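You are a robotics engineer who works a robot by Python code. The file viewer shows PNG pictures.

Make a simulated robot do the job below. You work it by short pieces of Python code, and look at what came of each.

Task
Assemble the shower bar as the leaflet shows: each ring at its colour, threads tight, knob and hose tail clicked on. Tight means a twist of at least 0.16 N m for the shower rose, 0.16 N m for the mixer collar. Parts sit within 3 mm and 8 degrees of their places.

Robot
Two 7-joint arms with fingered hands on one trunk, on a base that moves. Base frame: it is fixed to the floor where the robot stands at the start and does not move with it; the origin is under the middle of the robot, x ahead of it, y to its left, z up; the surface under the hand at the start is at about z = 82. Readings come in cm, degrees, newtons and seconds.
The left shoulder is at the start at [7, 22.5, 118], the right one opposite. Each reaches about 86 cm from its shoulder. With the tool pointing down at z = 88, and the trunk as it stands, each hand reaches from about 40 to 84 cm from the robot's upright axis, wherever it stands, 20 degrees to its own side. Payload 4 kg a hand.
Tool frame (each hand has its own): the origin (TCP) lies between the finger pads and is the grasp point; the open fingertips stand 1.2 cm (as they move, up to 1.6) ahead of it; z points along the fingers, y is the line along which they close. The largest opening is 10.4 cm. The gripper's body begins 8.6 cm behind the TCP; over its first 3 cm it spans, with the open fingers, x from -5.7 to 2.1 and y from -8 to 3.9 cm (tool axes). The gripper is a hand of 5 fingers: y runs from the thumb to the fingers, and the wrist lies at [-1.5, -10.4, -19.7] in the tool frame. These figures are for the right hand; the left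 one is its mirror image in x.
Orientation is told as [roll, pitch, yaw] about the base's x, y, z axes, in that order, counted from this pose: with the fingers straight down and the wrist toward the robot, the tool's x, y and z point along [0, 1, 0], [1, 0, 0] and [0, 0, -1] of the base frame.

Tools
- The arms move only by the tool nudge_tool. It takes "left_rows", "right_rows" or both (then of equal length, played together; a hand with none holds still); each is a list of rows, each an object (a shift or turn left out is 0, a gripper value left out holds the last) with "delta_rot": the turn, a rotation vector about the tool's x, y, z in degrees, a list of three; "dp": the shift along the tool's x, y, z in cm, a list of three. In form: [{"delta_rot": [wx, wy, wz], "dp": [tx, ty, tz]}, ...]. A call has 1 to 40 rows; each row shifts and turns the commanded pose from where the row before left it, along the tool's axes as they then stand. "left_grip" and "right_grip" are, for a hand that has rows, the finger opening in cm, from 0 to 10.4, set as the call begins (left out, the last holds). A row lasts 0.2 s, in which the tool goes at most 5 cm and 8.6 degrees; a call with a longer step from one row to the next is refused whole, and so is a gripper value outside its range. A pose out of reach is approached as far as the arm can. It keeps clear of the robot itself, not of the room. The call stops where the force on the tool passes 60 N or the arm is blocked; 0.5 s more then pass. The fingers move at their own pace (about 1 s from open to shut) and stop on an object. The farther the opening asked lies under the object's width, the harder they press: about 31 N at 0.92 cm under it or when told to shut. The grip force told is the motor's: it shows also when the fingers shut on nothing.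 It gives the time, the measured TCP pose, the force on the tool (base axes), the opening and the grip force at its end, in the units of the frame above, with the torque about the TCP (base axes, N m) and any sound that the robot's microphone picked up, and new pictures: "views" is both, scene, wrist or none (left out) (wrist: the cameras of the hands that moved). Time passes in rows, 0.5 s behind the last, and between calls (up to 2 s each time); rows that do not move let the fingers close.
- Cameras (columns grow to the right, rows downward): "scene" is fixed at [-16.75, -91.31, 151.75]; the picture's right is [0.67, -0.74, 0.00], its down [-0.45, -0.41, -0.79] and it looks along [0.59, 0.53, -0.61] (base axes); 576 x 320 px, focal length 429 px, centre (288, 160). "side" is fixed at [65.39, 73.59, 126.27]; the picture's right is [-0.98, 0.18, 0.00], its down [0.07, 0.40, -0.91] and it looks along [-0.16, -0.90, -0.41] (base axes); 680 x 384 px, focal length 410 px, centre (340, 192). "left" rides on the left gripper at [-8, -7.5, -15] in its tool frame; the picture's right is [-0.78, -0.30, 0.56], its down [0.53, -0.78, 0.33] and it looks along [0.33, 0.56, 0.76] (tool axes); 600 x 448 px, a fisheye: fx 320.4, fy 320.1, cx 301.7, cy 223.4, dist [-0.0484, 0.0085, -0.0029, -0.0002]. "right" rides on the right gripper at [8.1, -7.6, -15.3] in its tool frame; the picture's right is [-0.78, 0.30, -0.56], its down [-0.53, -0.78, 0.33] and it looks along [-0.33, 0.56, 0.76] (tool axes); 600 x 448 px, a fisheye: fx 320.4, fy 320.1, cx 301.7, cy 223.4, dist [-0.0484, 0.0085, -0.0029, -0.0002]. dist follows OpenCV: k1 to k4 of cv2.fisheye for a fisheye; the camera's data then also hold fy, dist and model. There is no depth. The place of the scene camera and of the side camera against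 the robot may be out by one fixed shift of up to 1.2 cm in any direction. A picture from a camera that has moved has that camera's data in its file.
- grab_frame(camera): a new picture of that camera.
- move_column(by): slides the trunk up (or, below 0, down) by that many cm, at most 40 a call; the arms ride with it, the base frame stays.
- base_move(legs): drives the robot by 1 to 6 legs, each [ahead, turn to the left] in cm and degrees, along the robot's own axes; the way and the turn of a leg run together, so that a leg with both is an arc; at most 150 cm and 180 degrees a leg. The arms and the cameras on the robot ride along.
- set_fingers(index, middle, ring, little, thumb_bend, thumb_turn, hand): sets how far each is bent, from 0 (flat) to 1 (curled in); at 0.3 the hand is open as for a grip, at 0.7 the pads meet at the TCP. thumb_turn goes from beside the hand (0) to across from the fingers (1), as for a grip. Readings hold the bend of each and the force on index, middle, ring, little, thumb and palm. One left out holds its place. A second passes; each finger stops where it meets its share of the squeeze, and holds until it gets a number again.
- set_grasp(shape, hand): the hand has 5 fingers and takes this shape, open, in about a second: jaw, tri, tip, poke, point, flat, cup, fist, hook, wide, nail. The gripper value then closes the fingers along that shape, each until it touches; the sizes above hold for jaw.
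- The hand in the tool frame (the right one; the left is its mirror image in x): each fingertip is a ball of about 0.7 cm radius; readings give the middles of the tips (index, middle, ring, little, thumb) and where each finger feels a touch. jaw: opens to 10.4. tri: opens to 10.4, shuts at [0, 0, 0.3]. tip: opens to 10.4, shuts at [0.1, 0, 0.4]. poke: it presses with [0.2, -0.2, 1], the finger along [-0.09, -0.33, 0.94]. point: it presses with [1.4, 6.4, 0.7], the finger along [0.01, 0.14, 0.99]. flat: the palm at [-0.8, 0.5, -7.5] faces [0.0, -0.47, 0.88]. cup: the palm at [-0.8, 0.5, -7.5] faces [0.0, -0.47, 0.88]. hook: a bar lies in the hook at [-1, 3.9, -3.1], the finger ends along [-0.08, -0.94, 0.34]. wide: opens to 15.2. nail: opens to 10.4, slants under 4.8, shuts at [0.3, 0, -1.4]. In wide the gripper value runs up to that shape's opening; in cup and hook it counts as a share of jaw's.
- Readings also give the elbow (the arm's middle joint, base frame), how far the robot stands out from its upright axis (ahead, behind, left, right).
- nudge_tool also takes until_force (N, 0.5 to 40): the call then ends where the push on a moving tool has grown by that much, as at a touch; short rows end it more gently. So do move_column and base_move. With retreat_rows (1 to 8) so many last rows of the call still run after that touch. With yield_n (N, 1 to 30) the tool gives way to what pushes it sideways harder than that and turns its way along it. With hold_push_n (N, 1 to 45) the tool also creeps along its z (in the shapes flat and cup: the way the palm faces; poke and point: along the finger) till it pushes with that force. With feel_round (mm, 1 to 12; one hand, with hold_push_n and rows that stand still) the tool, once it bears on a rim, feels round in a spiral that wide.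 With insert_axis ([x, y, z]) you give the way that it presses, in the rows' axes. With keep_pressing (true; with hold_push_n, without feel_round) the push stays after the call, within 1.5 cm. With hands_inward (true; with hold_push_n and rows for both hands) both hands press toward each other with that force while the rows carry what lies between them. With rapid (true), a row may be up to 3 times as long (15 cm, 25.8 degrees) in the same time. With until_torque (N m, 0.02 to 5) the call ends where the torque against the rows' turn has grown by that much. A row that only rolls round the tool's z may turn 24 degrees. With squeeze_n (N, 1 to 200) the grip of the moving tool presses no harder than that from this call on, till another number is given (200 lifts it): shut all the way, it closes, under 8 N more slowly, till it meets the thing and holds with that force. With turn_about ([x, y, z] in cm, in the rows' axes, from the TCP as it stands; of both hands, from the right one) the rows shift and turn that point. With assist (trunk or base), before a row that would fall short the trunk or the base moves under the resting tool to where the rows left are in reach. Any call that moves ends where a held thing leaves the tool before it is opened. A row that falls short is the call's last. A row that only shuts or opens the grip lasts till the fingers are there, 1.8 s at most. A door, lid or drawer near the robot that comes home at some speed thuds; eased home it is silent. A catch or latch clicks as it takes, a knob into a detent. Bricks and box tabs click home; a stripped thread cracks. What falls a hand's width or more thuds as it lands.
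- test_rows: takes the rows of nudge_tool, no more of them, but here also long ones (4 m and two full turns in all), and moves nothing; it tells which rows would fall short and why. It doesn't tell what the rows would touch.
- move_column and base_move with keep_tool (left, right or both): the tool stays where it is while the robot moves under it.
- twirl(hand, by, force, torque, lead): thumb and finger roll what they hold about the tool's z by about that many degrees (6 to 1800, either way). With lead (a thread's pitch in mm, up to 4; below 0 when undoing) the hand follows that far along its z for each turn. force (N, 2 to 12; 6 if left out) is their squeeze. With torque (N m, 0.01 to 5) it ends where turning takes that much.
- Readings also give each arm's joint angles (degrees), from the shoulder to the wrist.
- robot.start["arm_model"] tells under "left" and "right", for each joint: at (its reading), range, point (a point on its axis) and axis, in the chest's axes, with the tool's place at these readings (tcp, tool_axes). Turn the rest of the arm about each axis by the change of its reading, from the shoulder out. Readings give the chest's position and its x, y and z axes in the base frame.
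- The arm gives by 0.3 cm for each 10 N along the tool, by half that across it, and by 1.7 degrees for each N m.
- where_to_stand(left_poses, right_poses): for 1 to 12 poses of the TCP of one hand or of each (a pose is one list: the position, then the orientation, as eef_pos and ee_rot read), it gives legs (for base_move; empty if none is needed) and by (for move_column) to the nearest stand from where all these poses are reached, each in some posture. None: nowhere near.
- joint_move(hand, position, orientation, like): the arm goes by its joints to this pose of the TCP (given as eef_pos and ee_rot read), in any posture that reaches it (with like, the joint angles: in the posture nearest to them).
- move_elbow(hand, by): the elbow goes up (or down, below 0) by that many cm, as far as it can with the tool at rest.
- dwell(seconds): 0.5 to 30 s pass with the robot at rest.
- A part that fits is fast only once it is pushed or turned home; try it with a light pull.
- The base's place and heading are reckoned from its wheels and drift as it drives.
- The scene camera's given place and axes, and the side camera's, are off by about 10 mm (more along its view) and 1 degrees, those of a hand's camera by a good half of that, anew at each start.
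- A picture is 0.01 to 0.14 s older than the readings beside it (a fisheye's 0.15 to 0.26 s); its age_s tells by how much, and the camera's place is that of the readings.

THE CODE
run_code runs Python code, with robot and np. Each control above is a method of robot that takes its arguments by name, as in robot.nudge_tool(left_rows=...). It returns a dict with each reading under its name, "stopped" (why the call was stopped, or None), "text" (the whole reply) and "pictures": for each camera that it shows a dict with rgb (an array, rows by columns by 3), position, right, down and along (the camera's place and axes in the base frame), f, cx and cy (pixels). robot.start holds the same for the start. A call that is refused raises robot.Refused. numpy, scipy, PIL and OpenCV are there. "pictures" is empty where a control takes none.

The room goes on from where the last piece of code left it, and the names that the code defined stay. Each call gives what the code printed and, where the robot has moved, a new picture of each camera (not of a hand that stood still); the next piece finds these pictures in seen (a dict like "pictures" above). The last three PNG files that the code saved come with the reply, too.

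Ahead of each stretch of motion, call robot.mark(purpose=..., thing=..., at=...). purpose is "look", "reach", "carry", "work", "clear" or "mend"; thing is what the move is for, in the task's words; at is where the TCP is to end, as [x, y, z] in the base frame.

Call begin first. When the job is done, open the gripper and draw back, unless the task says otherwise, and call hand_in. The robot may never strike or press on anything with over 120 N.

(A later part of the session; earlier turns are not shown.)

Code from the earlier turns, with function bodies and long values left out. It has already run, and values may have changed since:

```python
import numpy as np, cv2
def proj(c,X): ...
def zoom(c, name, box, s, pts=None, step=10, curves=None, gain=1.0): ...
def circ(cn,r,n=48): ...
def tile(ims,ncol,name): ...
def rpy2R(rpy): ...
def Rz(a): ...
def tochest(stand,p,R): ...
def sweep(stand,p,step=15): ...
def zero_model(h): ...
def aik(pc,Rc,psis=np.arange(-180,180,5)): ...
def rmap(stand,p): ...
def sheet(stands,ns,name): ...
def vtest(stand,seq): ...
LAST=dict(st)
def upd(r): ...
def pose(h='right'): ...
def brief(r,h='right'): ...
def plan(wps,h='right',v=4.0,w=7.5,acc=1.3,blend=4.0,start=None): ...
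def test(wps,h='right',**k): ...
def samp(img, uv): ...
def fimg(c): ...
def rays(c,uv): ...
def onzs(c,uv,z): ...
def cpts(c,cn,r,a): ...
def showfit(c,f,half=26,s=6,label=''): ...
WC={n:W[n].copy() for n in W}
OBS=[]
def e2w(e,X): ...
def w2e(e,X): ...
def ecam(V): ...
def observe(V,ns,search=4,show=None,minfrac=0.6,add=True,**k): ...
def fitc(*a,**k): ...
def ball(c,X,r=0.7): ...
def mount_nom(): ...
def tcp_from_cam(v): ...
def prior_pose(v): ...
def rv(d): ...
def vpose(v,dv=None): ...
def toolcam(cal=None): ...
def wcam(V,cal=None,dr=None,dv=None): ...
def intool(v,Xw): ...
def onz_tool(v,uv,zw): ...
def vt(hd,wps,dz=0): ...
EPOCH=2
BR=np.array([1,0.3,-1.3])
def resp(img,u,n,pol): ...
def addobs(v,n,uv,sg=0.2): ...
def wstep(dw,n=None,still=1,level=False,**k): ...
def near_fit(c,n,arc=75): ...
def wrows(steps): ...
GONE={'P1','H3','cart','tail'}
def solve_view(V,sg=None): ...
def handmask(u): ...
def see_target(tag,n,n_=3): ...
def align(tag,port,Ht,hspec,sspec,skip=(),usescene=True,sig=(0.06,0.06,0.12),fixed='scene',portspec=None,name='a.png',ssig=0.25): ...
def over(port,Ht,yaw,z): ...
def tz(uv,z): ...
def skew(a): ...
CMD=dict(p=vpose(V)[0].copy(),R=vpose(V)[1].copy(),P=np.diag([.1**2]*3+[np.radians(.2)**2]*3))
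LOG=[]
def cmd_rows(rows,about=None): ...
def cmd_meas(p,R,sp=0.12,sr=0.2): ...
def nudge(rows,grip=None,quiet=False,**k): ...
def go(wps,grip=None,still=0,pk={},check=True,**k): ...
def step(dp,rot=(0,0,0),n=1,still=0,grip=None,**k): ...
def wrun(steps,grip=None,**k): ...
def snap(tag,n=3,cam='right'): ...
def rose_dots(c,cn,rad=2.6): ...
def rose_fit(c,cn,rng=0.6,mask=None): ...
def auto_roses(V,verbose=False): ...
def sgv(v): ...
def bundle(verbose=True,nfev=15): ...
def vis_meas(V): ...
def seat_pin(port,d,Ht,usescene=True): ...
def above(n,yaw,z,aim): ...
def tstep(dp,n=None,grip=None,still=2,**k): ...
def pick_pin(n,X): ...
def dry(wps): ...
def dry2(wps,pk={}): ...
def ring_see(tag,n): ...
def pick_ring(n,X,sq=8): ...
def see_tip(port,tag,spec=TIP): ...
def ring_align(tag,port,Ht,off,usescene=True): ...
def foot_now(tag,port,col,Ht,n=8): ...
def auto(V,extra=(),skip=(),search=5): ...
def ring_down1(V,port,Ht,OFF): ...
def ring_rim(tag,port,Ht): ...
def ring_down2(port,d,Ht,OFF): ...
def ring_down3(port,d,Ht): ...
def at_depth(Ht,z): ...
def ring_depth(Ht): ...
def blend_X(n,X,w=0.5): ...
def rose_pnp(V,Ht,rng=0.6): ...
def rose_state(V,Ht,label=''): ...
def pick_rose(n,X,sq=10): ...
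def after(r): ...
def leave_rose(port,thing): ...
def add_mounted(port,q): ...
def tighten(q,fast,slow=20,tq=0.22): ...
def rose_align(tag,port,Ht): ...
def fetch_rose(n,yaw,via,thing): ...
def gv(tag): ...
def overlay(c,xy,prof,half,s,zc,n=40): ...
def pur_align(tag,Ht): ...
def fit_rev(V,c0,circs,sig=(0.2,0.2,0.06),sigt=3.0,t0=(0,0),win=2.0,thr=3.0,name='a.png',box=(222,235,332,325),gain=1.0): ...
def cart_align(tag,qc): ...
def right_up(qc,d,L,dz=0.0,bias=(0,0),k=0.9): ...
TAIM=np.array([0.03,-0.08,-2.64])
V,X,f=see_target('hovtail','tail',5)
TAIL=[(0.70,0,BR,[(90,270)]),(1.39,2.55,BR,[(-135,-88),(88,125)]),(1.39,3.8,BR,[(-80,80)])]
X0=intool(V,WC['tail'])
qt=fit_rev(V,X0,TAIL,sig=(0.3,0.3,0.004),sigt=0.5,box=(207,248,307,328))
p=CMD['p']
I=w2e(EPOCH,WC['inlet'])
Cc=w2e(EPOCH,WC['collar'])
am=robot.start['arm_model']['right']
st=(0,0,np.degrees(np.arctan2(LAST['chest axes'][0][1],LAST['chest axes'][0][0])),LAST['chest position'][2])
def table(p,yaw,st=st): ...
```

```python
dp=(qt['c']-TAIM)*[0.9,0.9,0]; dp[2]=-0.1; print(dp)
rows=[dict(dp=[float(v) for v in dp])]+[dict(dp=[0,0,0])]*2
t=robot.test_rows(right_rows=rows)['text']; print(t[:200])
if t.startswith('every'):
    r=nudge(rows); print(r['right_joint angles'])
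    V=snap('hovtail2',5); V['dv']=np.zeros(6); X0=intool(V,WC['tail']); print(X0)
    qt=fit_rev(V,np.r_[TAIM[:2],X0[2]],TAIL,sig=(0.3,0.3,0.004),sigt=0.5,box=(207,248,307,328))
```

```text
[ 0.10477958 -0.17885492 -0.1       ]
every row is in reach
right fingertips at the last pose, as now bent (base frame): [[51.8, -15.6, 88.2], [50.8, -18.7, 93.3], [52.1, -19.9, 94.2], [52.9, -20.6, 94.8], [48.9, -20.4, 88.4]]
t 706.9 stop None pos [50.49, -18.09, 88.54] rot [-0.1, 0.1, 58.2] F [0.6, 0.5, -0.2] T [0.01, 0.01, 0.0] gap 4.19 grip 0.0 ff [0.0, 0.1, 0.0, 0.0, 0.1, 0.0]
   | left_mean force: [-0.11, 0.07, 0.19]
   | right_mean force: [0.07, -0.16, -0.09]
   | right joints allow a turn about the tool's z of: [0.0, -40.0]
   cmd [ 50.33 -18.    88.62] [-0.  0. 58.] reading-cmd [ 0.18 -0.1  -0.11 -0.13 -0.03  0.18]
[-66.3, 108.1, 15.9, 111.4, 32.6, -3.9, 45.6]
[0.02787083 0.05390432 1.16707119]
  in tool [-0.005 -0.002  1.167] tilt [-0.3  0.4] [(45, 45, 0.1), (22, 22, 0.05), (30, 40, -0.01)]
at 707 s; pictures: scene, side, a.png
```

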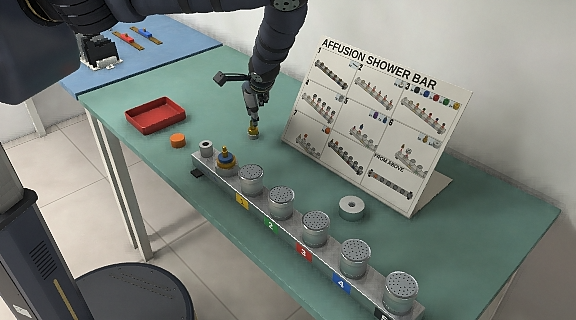

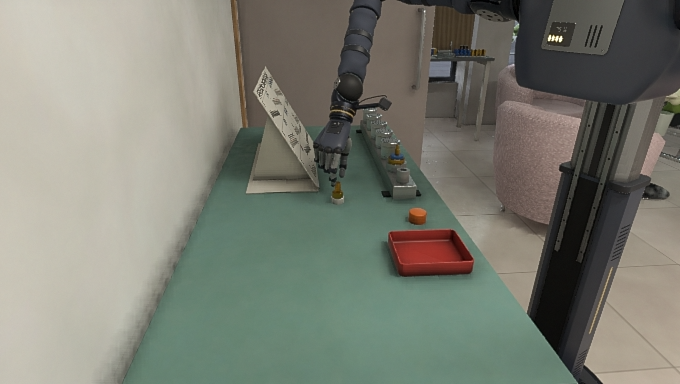

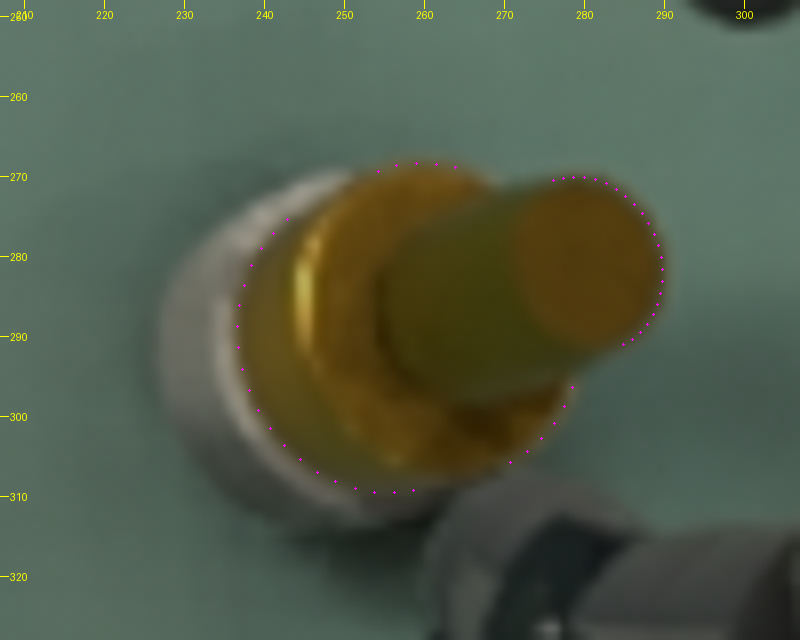

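```python
def column(by,**k):
    z0=LAST['chest position'][2]
    r=upd(robot.move_column(by=by,**k)); brief(r); dz=r['chest position'][2]-z0; print('  chest',r['chest position'],round(dz,2))
    CMD['p']=CMD['p']+[0,0,by if not r['stopped'] else dz]; CMD['P'][2,2]+=0.1**2; p,R=pose(); print('  reading-cmd',cmd_meas(p,R).round(2)); return r
r=column(-3.8)
r=upd(robot.dwell(seconds=0.5))
V=snap('attail',5); V['dv']=np.zeros(6); o=auto(V,skip=['tail']); 
if o: solve_view(V)
X0=intool(V,WC['tail']); print(X0)
qt=fit_rev(V,np.r_[qt['c'][:2],X0[2]],TAIL,sig=(0.3,0.3,0.004),sigt=0.5,box=(235,230,335,320))
```

```text
t 708.0 stop None pos [50.35, -18.12, 84.8] rot [-0.1, 0.1, 58.2] F [0.8, 0.3, 2.1] T [-0.02, 0.03, 0.03] gap 4.19 grip 0.1 ff [0.0, 2.3, 0.0, 0.1, 0.1, 0.1]
   | right_touch: [-, [-0.7, 0.17, -2.41], -, -, -]
  chest [0.01, -0.0, 126.1] -3.85
  reading-cmd [ 0.02 -0.12 -0.02 -0.12 -0.02  0.18]
[ 0.00379316  0.10563608 -2.57339007]
  in tool [ 0.109 -0.086 -2.573] tilt [-1.5  1.5] [(32, 45, 0.16), (22, 22, 0.29), (38, 40, 0.1)]
at 708 s; pictures: scene, right, left, side, a.png
```

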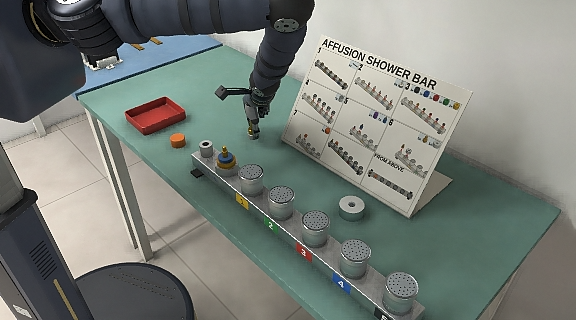

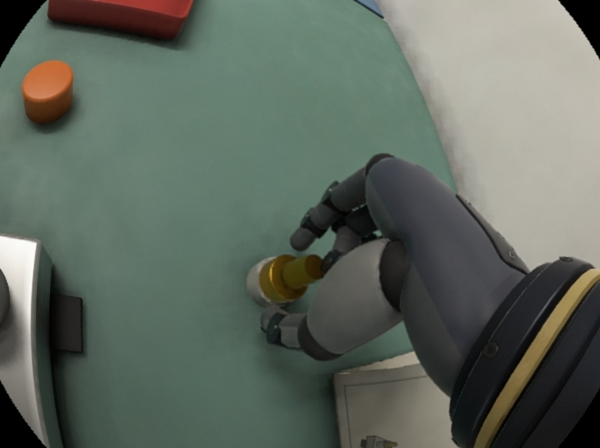

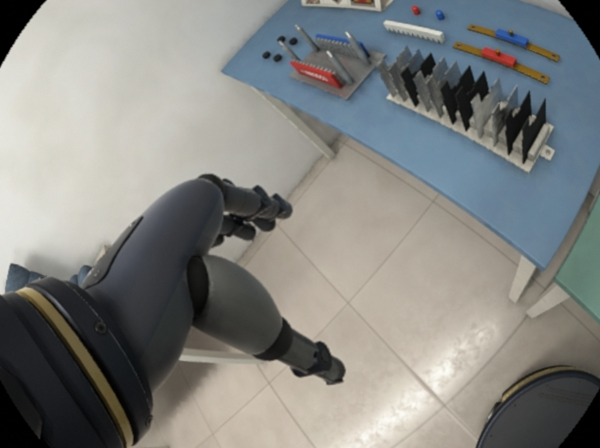

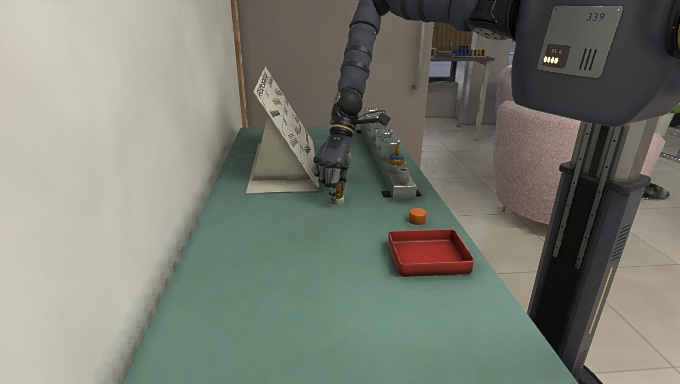

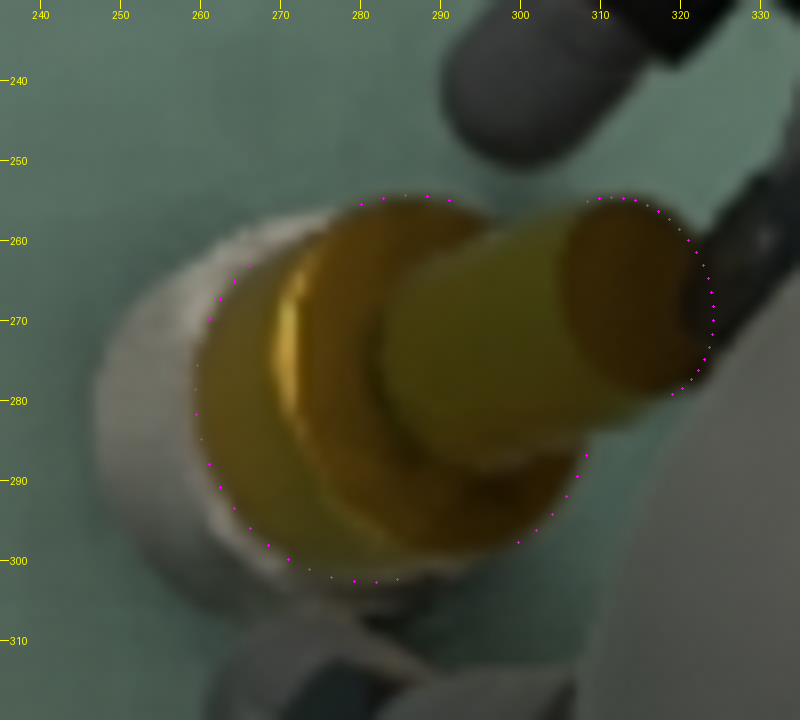

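```python
print(LAST['right_bend'],LAST['right_fingertips'])
for rows,k,rr in LOG[-22:]:
    print(rr['time'],rr['right_finger_gap'],rr['right_bend'],rr['right_fingertips'][1])
```

```text
[0.54, 0.93, 0.95, 0.96, 0.53, 1.0] [[-0.06, 2.85, 0.49], [-0.87, -0.41, -4.79], [-2.48, -0.75, -5.66], [-3.58, -0.83, -6.18], [-0.07, -2.81, 0.15]]
583.6 4.87 [0.51, 0.96, 0.98, 0.99, 0.51, 1.0] [-0.79, -0.27, -5.25]
588.6 4.76 [0.51, 1.0, 1.0, 1.0, 0.51, 1.0] [-0.9, -0.24, -5.92]
589.3 4.76 [0.51, 1.0, 1.0, 1.0, 0.51, 1.0] [-0.9, -0.24, -5.92]
591.8 4.78 [0.51, 1.0, 1.0, 1.0, 0.52, 1.0] [-0.9, -0.24, -5.92]
665.6 6.4 [0.45, 0.93, 0.95, 0.96, 0.44, 1.0] [-0.91, -0.33, -4.74]
670.5 3.07 [0.58, 0.93, 0.95, 0.96, 0.59, 1.0] [-0.88, -0.24, -4.64]
671.7 3.07 [0.58, 0.93, 0.95, 0.96, 0.59, 1.0] [-0.88, -0.24, -4.64]
673.2 1.32 [0.65, 0.95, 0.98, 0.99, 0.65, 1.0] [-0.75, -0.32, -5.07]
678.2 1.32 [0.65, 1.0, 1.0, 1.0, 0.65, 1.0] [-0.76, -0.17, -5.95]
678.9 1.32 [0.65, 1.0, 1.0, 1.0, 0.65, 1.0] [-0.76, -0.17, -5.95]
681.0 1.3 [0.65, 1.0, 1.0, 1.0, 0.66, 1.0] [-0.76, -0.17, -5.95]
683.1 2.84 [0.58, 0.93, 0.95, 0.97, 0.59, 1.0] [-0.9, -0.47, -4.86]
686.7 2.84 [0.58, 0.93, 0.95, 0.96, 0.59, 1.0] [-0.9, -0.47, -4.86]
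688.2 2.84 [0.58, 0.93, 0.95, 0.96, 0.59, 1.0] [-0.9, -0.47, -4.86]
689.7 0.98 [0.67, 0.96, 0.99, 1.0, 0.66, 1.0] [-0.84, -0.31, -5.31]
694.5 1.05 [0.67, 1.0, 1.0, 1.0, 0.65, 1.0] [-0.79, -0.18, -5.86]
695.4 1.03 [0.67, 1.0, 1.0, 1.0, 0.65, 1.0] [-0.79, -0.18, -5.86]
696.1 1.02 [0.67, 1.0, 1.0, 1.0, 0.65, 1.0] [-0.79, -0.18, -5.86]
701.3 1.07 [0.68, 1.0, 1.0, 1.0, 0.65, 1.0] [-0.79, -0.18, -5.86]
703.4 4.19 [0.54, 0.93, 0.95, 0.97, 0.53, 1.0] [-0.88, -0.45, -4.68]
706.3 4.19 [0.54, 0.93, 0.95, 0.96, 0.53, 1.0] [-0.88, -0.45, -4.68]
706.9 4.19 [0.54, 0.93, 0.95, 0.96, 0.53, 1.0] [-0.88, -0.45, -4.68]
at 708 s; pictures: none, as the robot has not moved
```

```python
r=upd(robot.set_fingers(middle=1.0,ring=1.0,hand='right')); brief(r); print(r['right_bend'],r['right_fingertips'],r['right_shape'])
V=snap('attail2',5); V['dv']=np.zeros(6); X0=intool(V,WC['tail']); print(X0)
qt=fit_rev(V,np.r_[qt['c'][:2],X0[2]],TAIL,sig=(0.3,0.3,0.004),sigt=3,box=(235,230,335,320))
```

```text
t 709.5 stop None pos [50.36, -18.22, 84.8] rot [-0.1, 0.2, 58.2] F [0.0, -1.0, 0.6] T [-0.02, -0.01, 0.02] gap 4.08 grip 0.0 ff [0.0, 0.1, 0.0, 0.0, 0.1, 0.0]
   | left_mean force: [0.03, 0.18, -0.21]
   | right_mean force: [0.21, 0.11, 0.7]
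[0.54, 0.95, 0.99, 0.96, 0.53, 1.0] [[-0.06, 2.85, 0.49], [-1.02, -0.49, -5.1], [-2.48, -0.99, -6.19], [-3.61, -0.88, -6.22], [-0.07, -2.81, 0.15]] fingers
[-0.00633438  0.15933235 -2.62586194]
  in tool [ 0.088 -0.104 -2.625] tilt [-0.9  0.8] [(31, 45, 0.11), (22, 22, 0.21), (37, 40, 0.09)]
at 710 s; pictures: scene, side, a.png
```

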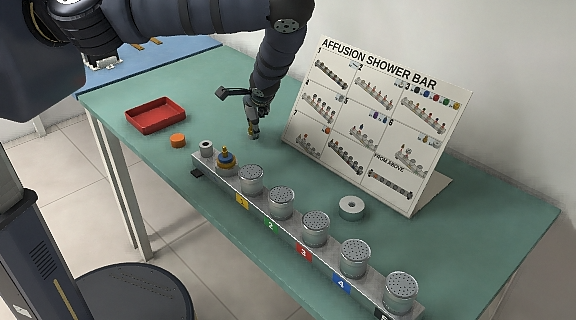

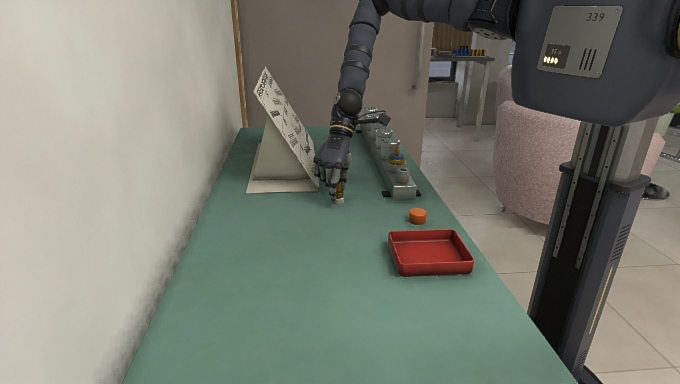

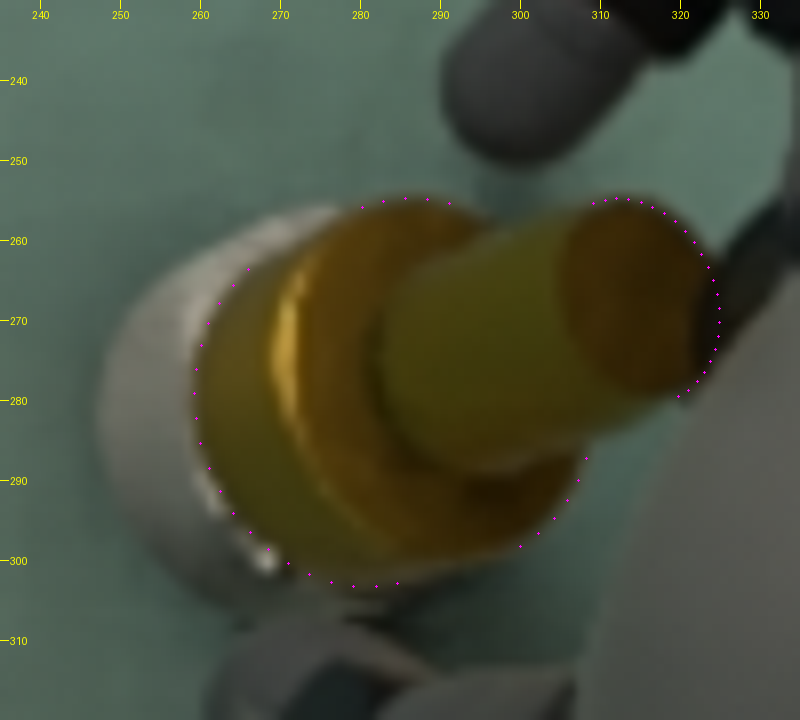

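```python
V0=V; qt0=qt
r=step([0,0,0],grip=0,squeeze_n=12); print(r['right_bend'],r['right_fingertips'],r['right_shape']); GONE.add('tail')
V=snap('griptail',5); V['dv']=np.zeros(6)
TAILG=[(0.70,0,BR,[(90,270)]),(1.39,2.55,BR,[(-125,-88),(88,125)]),(1.39,3.8,BR,[(-80,80)]),(0.7,2.42,-1,[(-85,85)])][:3]
qt=fit_rev(V,qt['c'],TAILG,sig=(0.3,0.3,0.004),sigt=3,box=(235,230,335,320))
```

```text
t 711.0 stop None pos [50.36, -18.22, 84.8] rot [-0.1, 0.1, 58.2] F [-0.5, -0.5, 0.8] T [0.03, 0.0, 0.01] gap 2.36 grip 4.9 ff [5.9, 0.1, 0.0, 0.1, 6.2, 0.0]
   | left_mean force: [0.09, 0.1, 0.04]
   | right_mean force: [-0.05, -0.58, 0.7]
   | right_touch: [[0.06, 1.41, 0.37], -, -, -, [0.01, -1.39, 0.27]]
   | right joints allow a turn about the tool's z of: [0.0, -40.0]
[0.61, 0.96, 0.98, 0.99, 0.61, 1.0] [[0.09, 1.81, 0.4], [-0.88, -0.39, -5.26], [-2.41, -0.7, -5.98], [-3.46, -0.85, -6.61], [-0.07, -1.91, 0.32]] tip
  in tool [ 0.093 -0.102 -2.625] tilt [-0.8  0.8] [(24, 45, -0.01), (20, 20, 0.34), (25, 40, 0.11)]
at 711 s; pictures: scene, right, side, a.png
```

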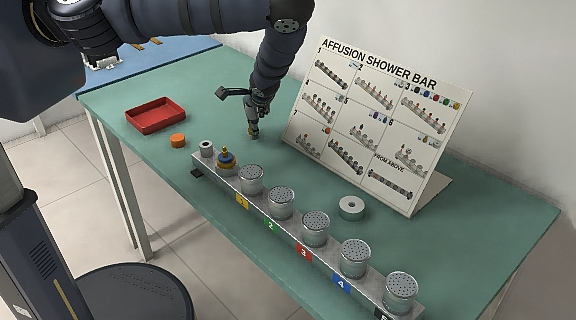

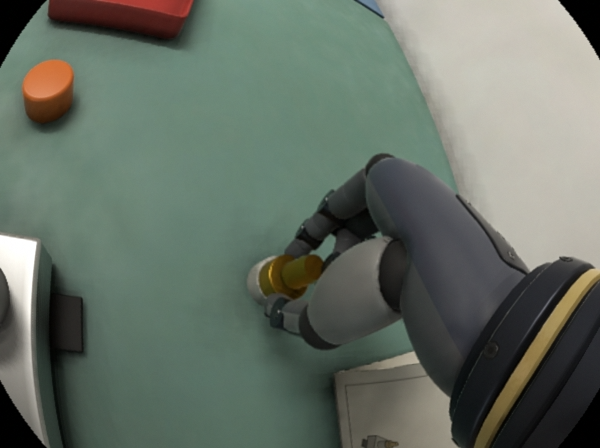

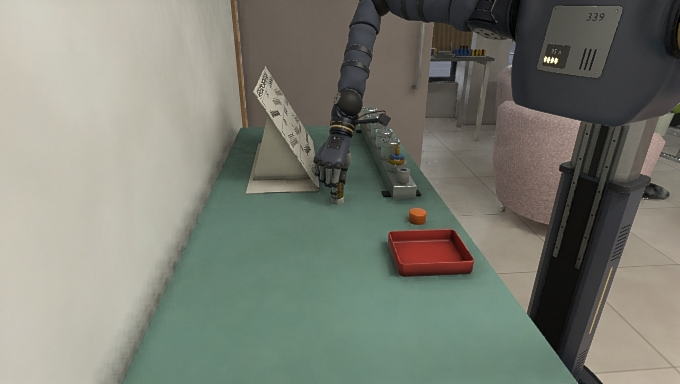

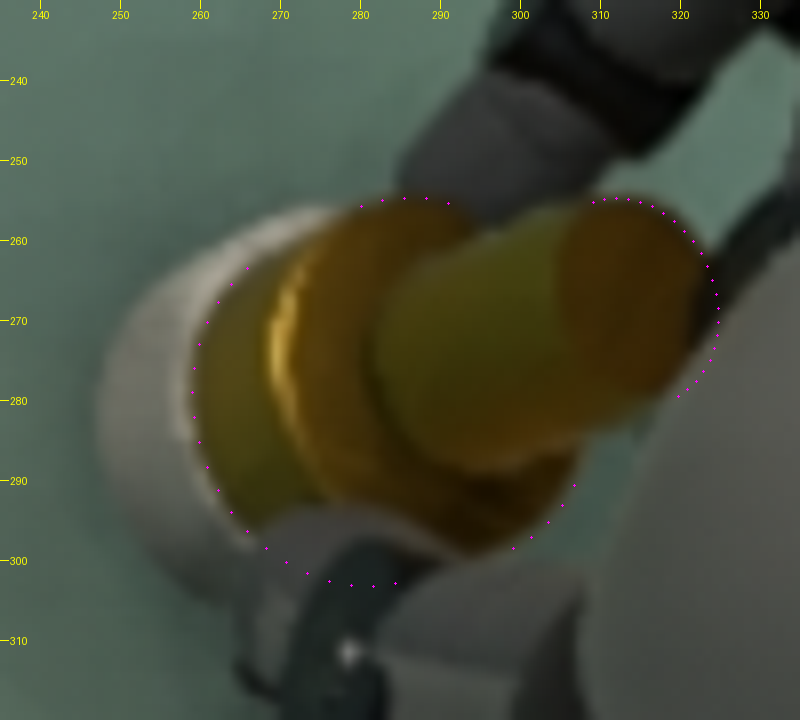

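```python
I=w2e(EPOCH,WC['inlet']); robot.mark(purpose='carry',thing='hose tail to the inlet',at=[float(I[0]),float(I[1]),90.5])
r=column(9.0,until_force=6)
r=upd(robot.dwell(seconds=0.5)); brief(r)
V=snap('lifttail',5); V['dv']=np.zeros(6)
qt=fit_rev(V,qt['c'],TAILG,sig=(0.3,0.3,0.004),sigt=3,t0=qt['t'],box=(235,230,335,320))
Sd=snap('sd',6,'side'); Sc=snap('sc',6,'scene'); p_,R_=vpose(V); top=e2w(EPOCH,p_+R_@qt['c']); print(top)
pr=[(0.7,top[2]),(1.39,top[2]-2.5),(1.39,top[2]-3.8),(0.77,top[2]-5.1)]
tile([overlay(wcam(Sd),top[:2],pr,24,12,top[2]-4,16),overlay(wcam(Sc),top[:2],pr,24,12,top[2]-4,16),overlay(wcam(Sd),top[:2],[],24,12,84)],3,'b.png')
p=CMD['p']
for y2 in (58,65,72,82):
    print(y2,dry([([I[0],I[1],94],y2),([I[0],I[1],90.2],y2),([I[0],I[1],96],y2),([43,-32,97],50),([Cc[0],Cc[1],95],10),([Cc[0],Cc[1],84.5],10)]))
```

```text
t 717.2 stop None pos [50.37, -18.02, 93.63] rot [-0.1, 0.1, 58.2] F [0.0, 0.5, -0.9] T [-0.02, -0.03, 0.01] gap 2.28 grip 12.0 ff [10.8, 0.1, 0.0, 0.1, 10.9, 0.0]
   | right_touch: [[-0.05, 1.39, 0.44], -, -, -, [0.02, -1.43, 0.23]]
  chest [-0.07, 0.02, 134.97] 8.87
  reading-cmd [ 0.04 -0.02 -0.18 -0.12 -0.02  0.17]
t 717.7 stop None pos [50.36, -18.01, 93.63] rot [-0.1, 0.2, 58.2] F [0.7, 0.1, -1.1] T [-0.02, -0.02, 0.03] gap 2.28 grip 12.0 ff [10.8, 0.0, 0.1, 0.0, 10.9, 0.1]
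   | left_mean force: [0.13, 0.02, 0.25]
   | right_mean force: [-0.27, 0.25, -0.9]
   | right_touch: [[-0.03, 1.36, 0.35], -, -, -, [0.0, -1.39, 0.33]]
  in tool [ 0.068 -0.037 -2.624] tilt [-0.9 -0.2] [(33, 45, 0.02), (20, 20, 0.55), (27, 40, 0.01)]
[ 50.20780513 -17.91262876  96.32715988]
58 ok
65 ok
72 ok
82 ok
at 718 s; pictures: scene, right, left, side, a.png, b.png
```

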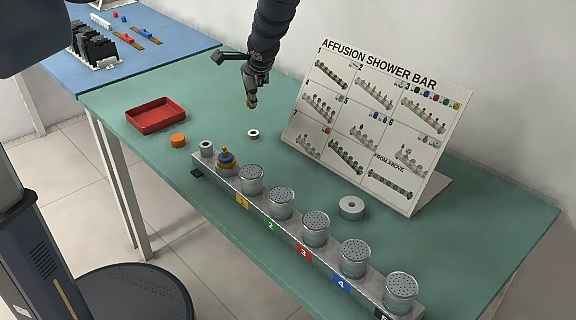

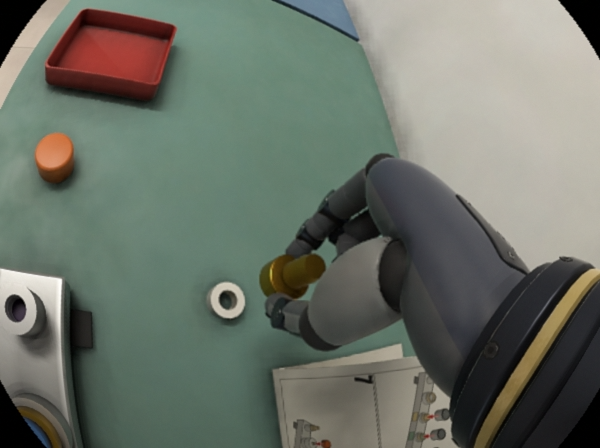

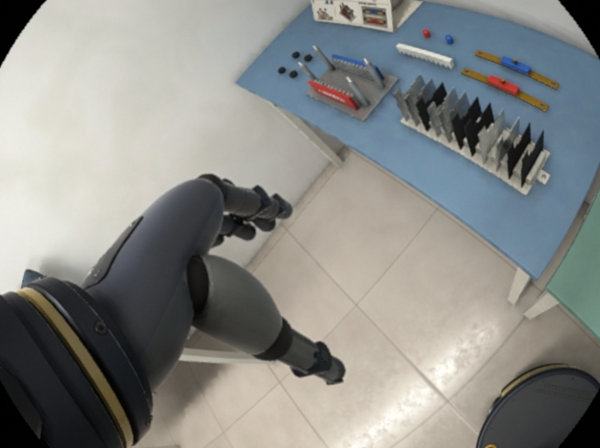

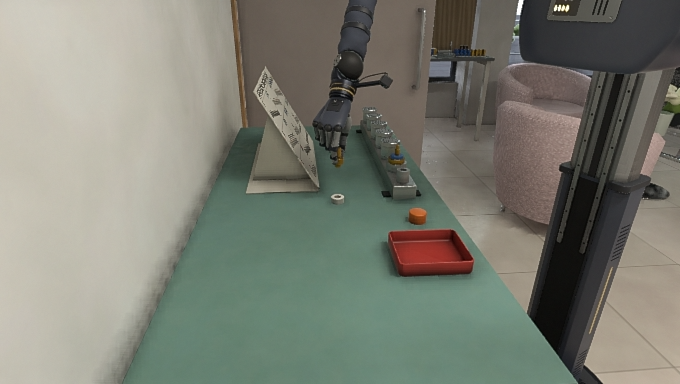

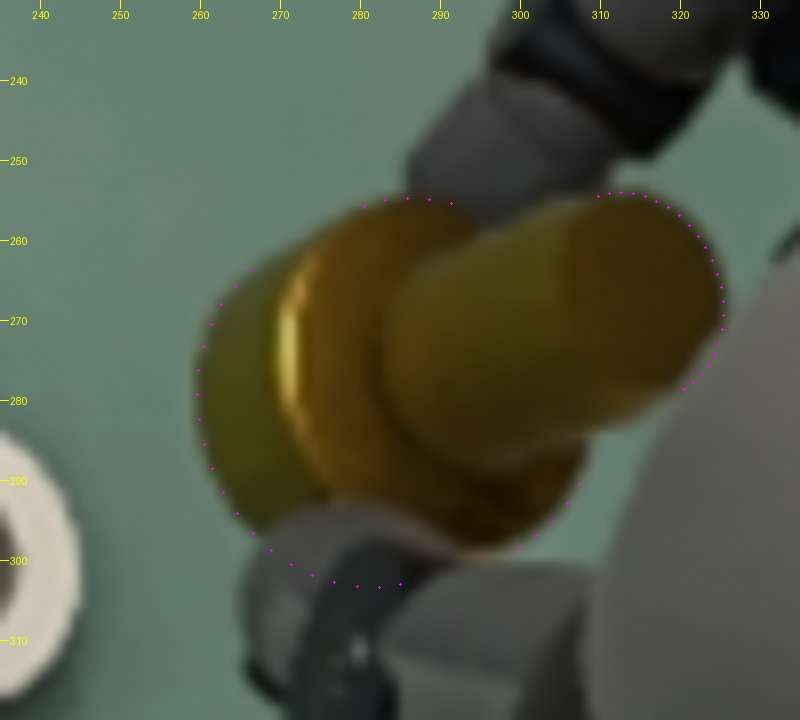

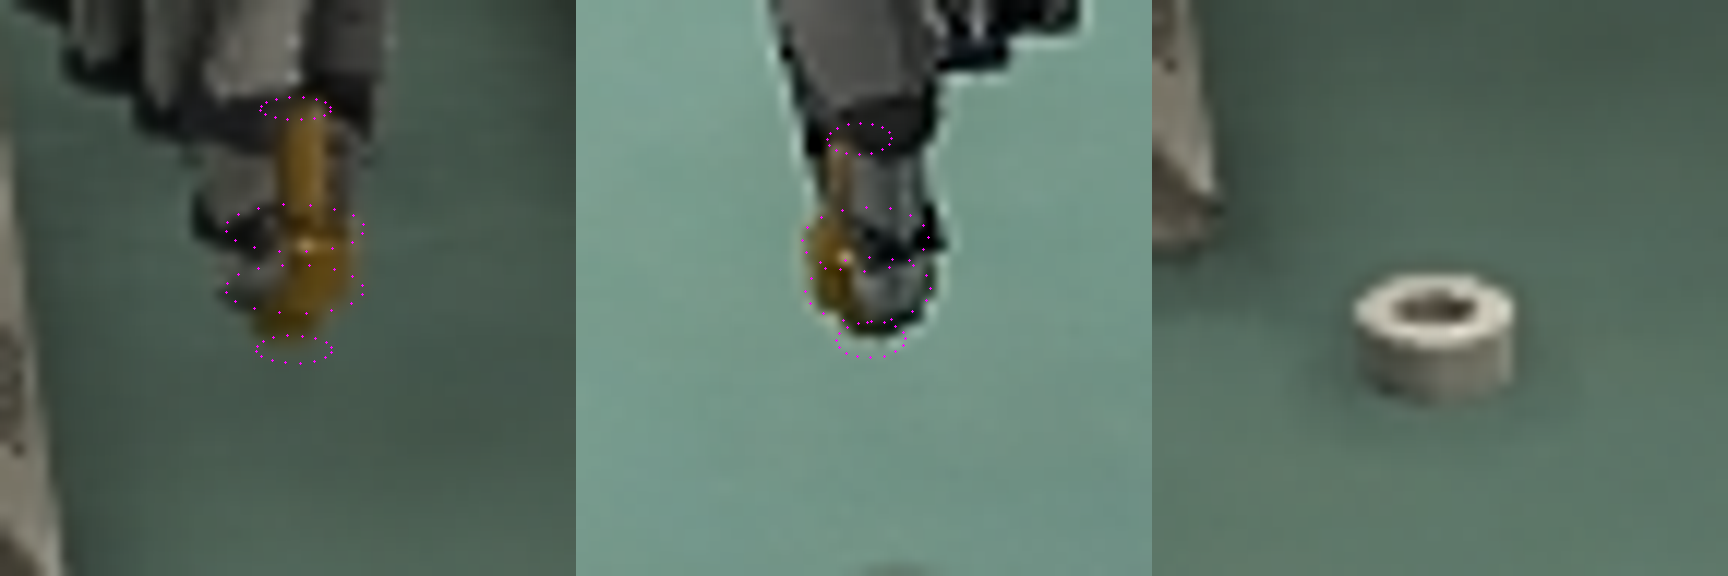

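```python
yaw=68; foot=qt['c']+qt['ax']*4.6
T=over('inlet',foot,yaw,91.8)
r=go([([T[0],T[1],94.2],yaw),(T,yaw)],pk=dict(blend=3,v=3.5),still=2); print(r['right_joint angles'],r['right_elbow'])
def tail_align(tag,qt):
    V=snap(tag,5); o=auto(V,skip=['inlet']); c=wcam(V); I=WC['inlet']
    if o: solve_view(V); c=wcam(V)
    fi=fitc(c,I,[(1.59,0,1,(-80,50))],search=2,freer=False)
    if fi is not None:
        print('  inlet rim',(fi['c']-I).round(3),fi['n'],fi['tot'])
        if fi['n']>0.7*fi['tot']: addobs(V,'inlet',fi['uv'],0.35)
    solve_view(V); vis_meas(V); c=wcam(V); p_,R_=vpose(V)
    qn=fit_rev(V,qt['c'],TAILG,sig=(0.15,0.15,0.004),t0=qt['t'],name=None)
    W=lambda L:e2w(EPOCH,p_+R_@(qn['c']+qn['ax']*L)); d=I-W(4.6)
    print('  inlet-foot',d.round(3),'inlet-top',(I-W(0)).round(3))
    zoom(c,'a.png',(225,235,335,325),8,curves=[proj(c,circ(W(3.8),1.39,30)),proj(c,circ(W(4.6),0.75,12)),proj(c,circ(I,1.59,40)),proj(c,circ(I,0.83,20))],gain=1.4)
    return d,qn,V
d,qt,V=tail_align('tailI',qt)
```

```text
t 719.9 stop None pos [33.38, -18.87, 91.87] rot [0.1, 0.0, 67.9] F [0.3, 0.4, -0.6] T [-0.02, 0.01, -0.01] gap 2.29 grip 11.0 ff [10.5, 0.1, 0.1, 0.0, 10.5, 0.0]
   | left_mean force: [0.22, 0.2, 0.4]
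   | right_mean force: [0.09, -0.15, -1.03]
   | right_touch: [[0.04, 1.39, 0.35], -, -, -, [0.08, -1.41, 0.24]]
   | right joints allow a turn about the tool's z of: [120.0, 0.0]
   cmd [ 33.31 -18.97  91.83] [ 0. -0. 68.] reading-cmd [ 0.08  0.11  0.07  0.04  0.09 -0.1 ]
[-11.7, 93.0, -53.5, 130.0, -14.4, -11.7, 64.0] [27.16, -48.95, 134.92]
  dv [-0.01 -0.06 -0.04 -0.03  0.    0.  ] res 0.3 ['knob']
  inlet rim [-0.015 -0.065  0.   ] 20 26
  dv [ 0.01 -0.02 -0.06 -0.06  0.    0.  ] res 0.8 ['knob', 'inlet']
  in tool [ 0.058 -0.043 -2.624] tilt [-0.8 -0.4] [(32, 45, 0.01), (20, 20, 0.39), (25, 40, 0.01)]
  inlet-foot [-0.03   0.025 -0.51 ] inlet-top [ 0.015 -0.02  -5.109]
at 720 s; pictures: scene, right, side, a.png
```

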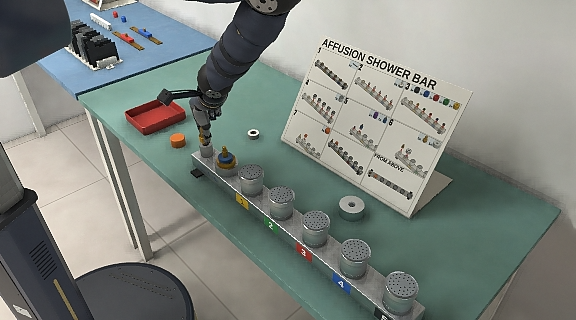

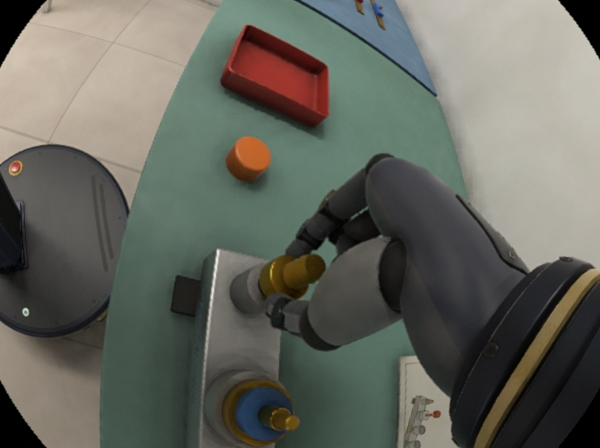

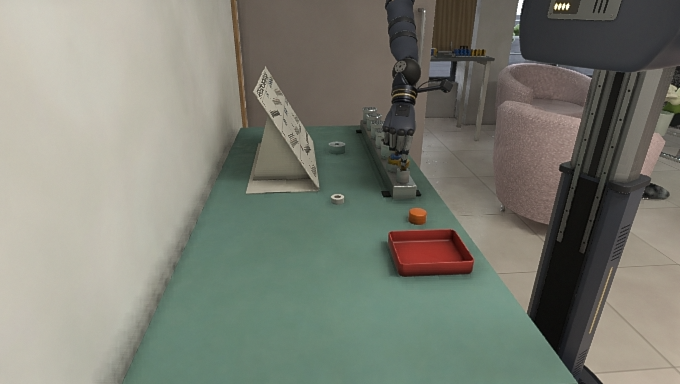

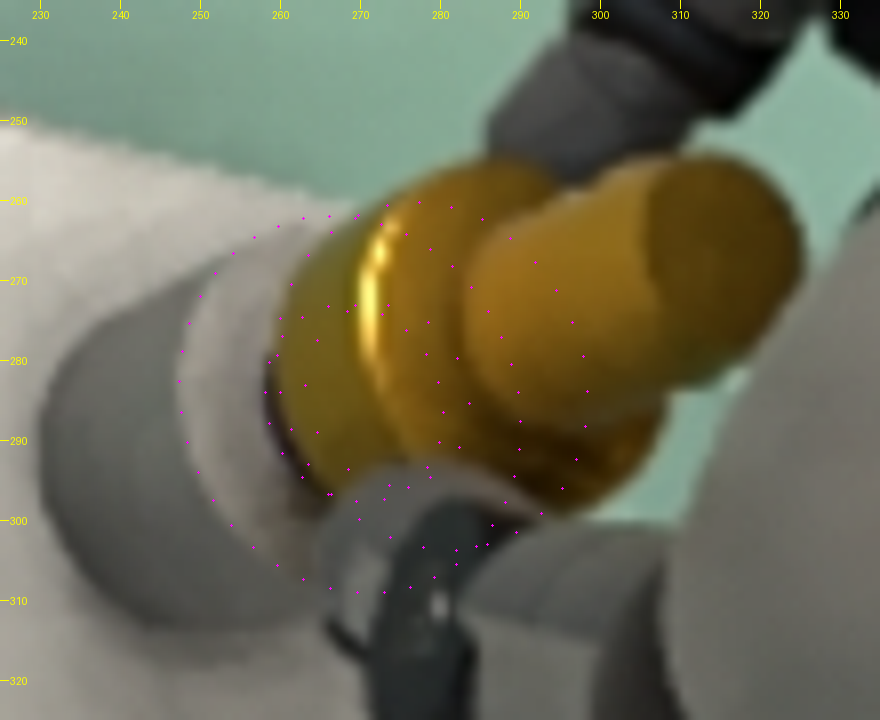

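```python
r=wrun([[-0.02,0.0,-0.12]]+[[0,0,-0.1]]*14,until_force=3.0)
r=upd(robot.dwell(seconds=0.5)); brief(r)
d,qt,V=tail_align('tailI2',qt)
```

```text
t 723.2 stop stopped in row 14 (right hand): the force on the tool changed by as much as was asked; the commanded pose now lies on the row's line, as far along as the tool got pos [33.3, -18.83, 90.71] rot [0.1, 0.0, 67.9] F [0.1, 0.2, 1.4] T [0.03, 0.01, 0.0] gap 2.33 grip 11.7 ff [11.0, 0.0, 0.0, 0.0, 10.8, 0.1]
   | right_touch: [[-0.01, 1.41, 0.42], -, -, -, [0.02, -1.36, 0.27]]
   | right joints allow a turn about the tool's z of: [160.0, 0.0]
   | stopped in row 14 (right hand): the force on the tool changed by as much as was asked; the commanded pose now lies on the row's line, as far along as the tool got
   cmd [ 33.29 -18.96  90.71] [ 0. -0. 68.] reading-cmd [ 0.01  0.14  0.    0.03  0.09 -0.09]
t 723.7 stop None pos [33.3, -18.83, 90.71] rot [0.1, 0.0, 67.9] F [0.1, 0.3, 0.1] T [0.04, -0.04, -0.01] gap 2.33 grip 11.9 ff [11.0, 0.0, 0.0, 0.0, 10.9, 0.0]
   | left_mean force: [-0.34, -0.32, 0.06]
   | right_mean force: [0.45, -0.46, 0.67]
   | right_touch: [[-0.04, 1.38, 0.35], -, -, -, [-0.04, -1.43, 0.24]]
  dv [ 0.04 -0.05 -0.02 -0.01 -0.01 -0.01] res 0.3 ['knob']
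  inlet rim [ 0.015 -0.004  0.   ] 13 26
  dv [ 0.04 -0.05 -0.02 -0.01 -0.01 -0.01] res 0.3 ['knob']
  in tool [ 0.035 -0.051 -2.623] tilt [-0.6 -0.1] [(31, 45, 0.01), (20, 20, 0.2), (26, 40, 0.05)]
  inlet-foot [-0.034 -0.     0.635] inlet-top [ 0.009 -0.02  -3.965]
at 724 s; pictures: scene, right, side, a.png
```

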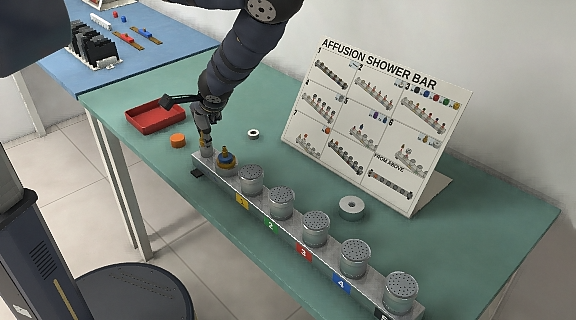

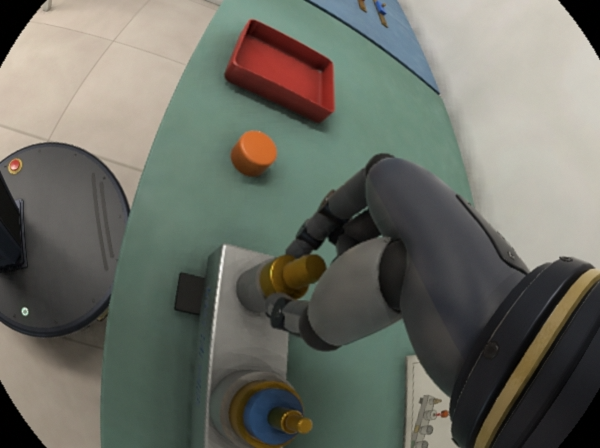

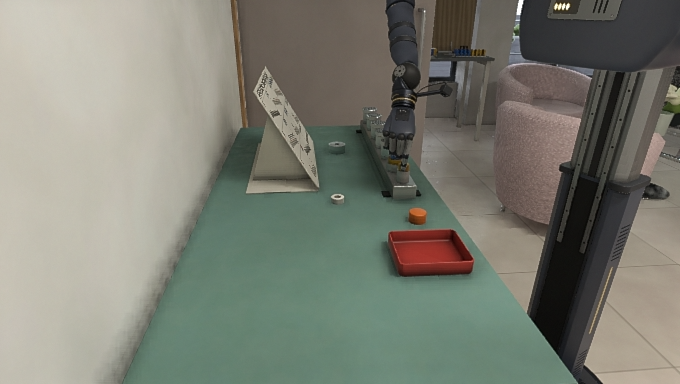

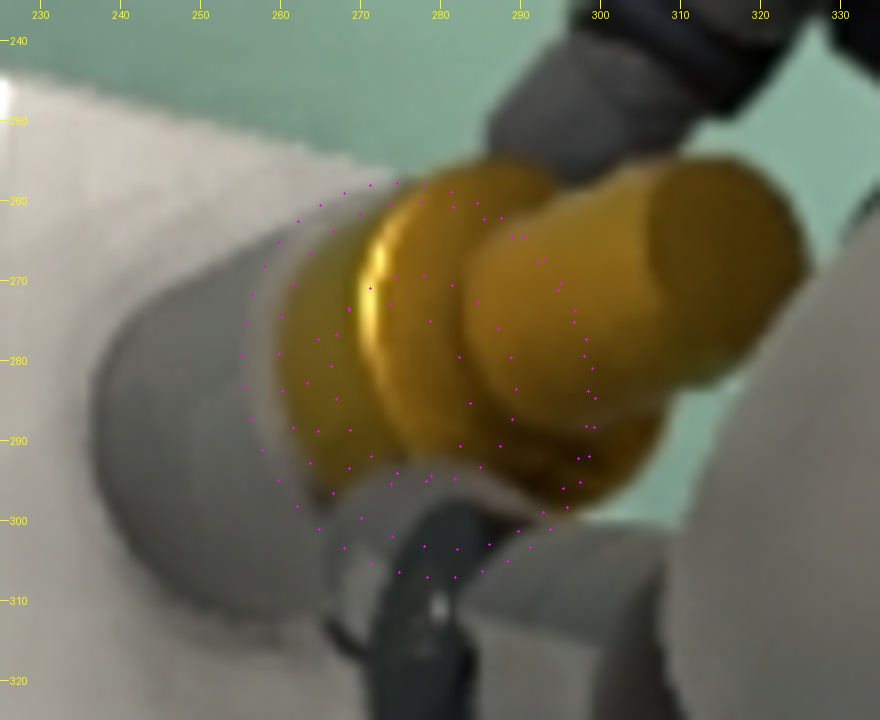

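```python
p=CMD['p']; robot.mark(purpose='work',thing='hose tail: click it home',at=[float(p[0]),float(p[1]),90.5])
r=wrun([[0,0,0]]+[[0,0,-0.06]]*16,until_force=18.0,squeeze_n=24)
r=upd(robot.dwell(seconds=0.5)); brief(r)
d,qt,V=tail_align('tailI3',qt)
```

```text
t 727.6 stop stopped in row 17 (right hand): the force on the tool changed by as much as was asked; the commanded pose now lies on the row's line, as far along as the tool got pos [33.41, -18.92, 90.54] rot [0.1, -0.1, 67.9] F [-0.2, -0.6, 3.6] T [0.01, 0.0, 0.03] gap 2.02 grip 24.1 ff [22.7, 0.0, 0.0, 0.1, 23.0, 0.0]
   | right_touch: [[0.03, 1.23, 0.43], -, -, -, [-0.01, -1.34, 0.32]]
   | right joints allow a turn about the tool's z of: [160.0, 0.0]
   | heard: snap
   | stopped in row 17 (right hand): the force on the tool changed by as much as was asked; the commanded pose now lies on the row's line, as far along as the tool got
   cmd [ 33.3  -18.96  90.54] [ 0. -0. 68.] reading-cmd [ 0.12  0.04  0.    0.12  0.05 -0.08]
t 728.1 stop None pos [33.4, -18.93, 90.54] rot [0.0, -0.1, 67.9] F [1.6, 1.1, 3.2] T [0.0, -0.02, 0.03] gap 2.02 grip 23.6 ff [23.2, 0.0, 0.1, 0.0, 22.5, 0.0]
   | left_mean force: [-0.08, -0.19, -0.21]
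   | right_mean force: [0.44, -0.37, 3.4]
   | right_touch: [[-0.01, 1.31, 0.31], -, -, -, [0.04, -1.43, 0.26]]
  dv [-0.01 -0.01 -0.01 -0.01  0.    0.  ] res 0.1 ['knob']
  inlet rim [ 0.007 -0.027  0.   ] 16 26
  dv [-0.01 -0.01 -0.01 -0.01  0.    0.  ] res 0.1 ['knob']
  in tool [ 0.026 -0.099 -2.623] tilt [-0.2  0.1] [(30, 45, -0.0), (19, 20, 0.2), (26, 40, 0.05)]
  inlet-foot [-0.037  0.02   0.767] inlet-top [-0.011  0.034 -3.832]
at 728 s; pictures: scene, side, a.png
```

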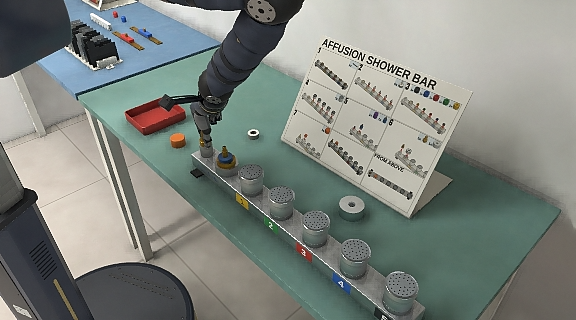

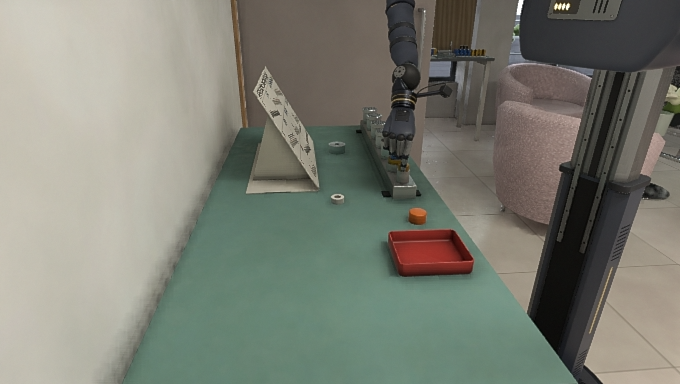

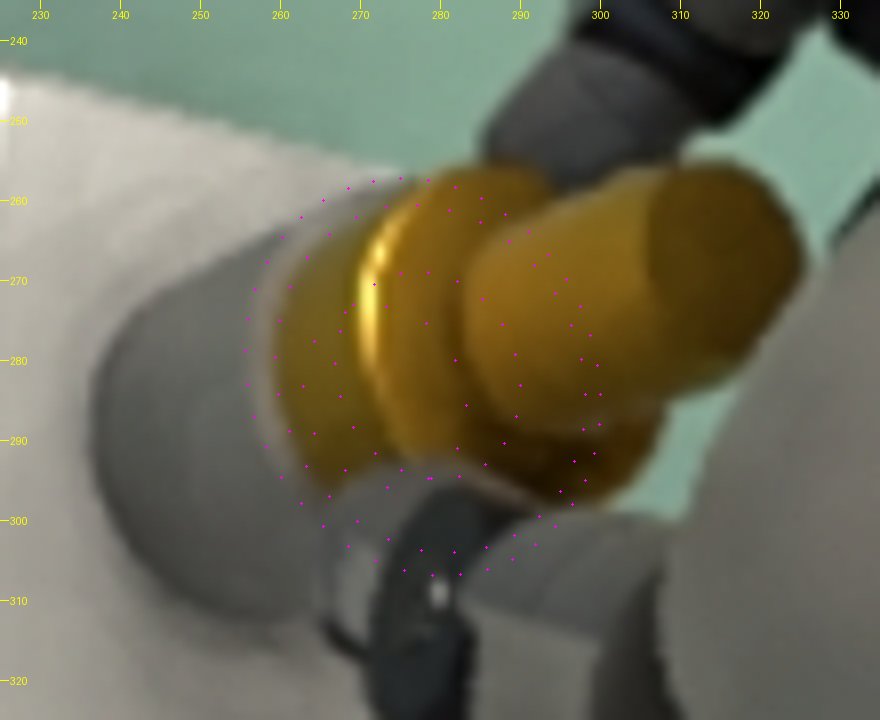

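```python
r=wrun([[0,0,0.07]]*8,until_force=8.0)
r=upd(robot.dwell(seconds=0.5)); brief(r)
d,qt,V=tail_align('tailI4',qt)
```

```text
t 730.2 stop stopped in row 8 (right hand): the force on the tool changed by as much as was asked; the commanded pose now lies on the row's line, as far along as the tool got pos [33.46, -18.91, 90.57] rot [0.1, -0.1, 67.9] F [0.4, 1.3, -3.8] T [0.06, -0.02, -0.04] gap 1.98 grip 23.8 ff [22.4, 0.0, 0.0, 0.0, 20.9, 0.0]
   | right_touch: [[0.05, 1.26, 0.43], -, -, -, [0.09, -1.36, 0.27]]
   | right joints allow a turn about the tool's z of: [160.0, 0.0]
   | stopped in row 8 (right hand): the force on the tool changed by as much as was asked; the commanded pose now lies on the row's line, as far along as the tool got
   cmd [ 33.32 -18.96  90.57] [ 0. -0. 68.] reading-cmd [ 0.15  0.05  0.    0.11  0.05 -0.08]
t 730.7 stop None pos [33.46, -18.91, 90.57] rot [0.1, -0.1, 67.9] F [-1.2, 1.1, -3.9] T [0.06, -0.02, 0.02] gap 1.98 grip 23.6 ff [22.0, 0.0, 0.0, 0.0, 21.2, 0.0]
   | left_mean force: [0.05, -0.2, 0.16]
   | right_mean force: [-0.26, 0.59, -3.36]
   | right_touch: [[0.08, 1.29, 0.41], -, -, -, [0.02, -1.39, 0.26]]
  dv [-0.    0.03  0.02  0.01 -0.    0.  ] res 0.1 ['knob']
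  inlet rim [ 0.021 -0.021  0.   ] 14 26
  dv [-0.    0.03  0.02  0.01 -0.    0.  ] res 0.1 ['knob']
  in tool [ 0.075 -0.104 -2.622] tilt [-0.7  0.2] [(32, 45, 0.0), (18, 20, 0.3), (25, 40, 0.09)]
  inlet-foot [-0.04   0.017  0.729] inlet-top [ 0.015  0.021 -3.871]
at 731 s; pictures: scene, side, a.png
```

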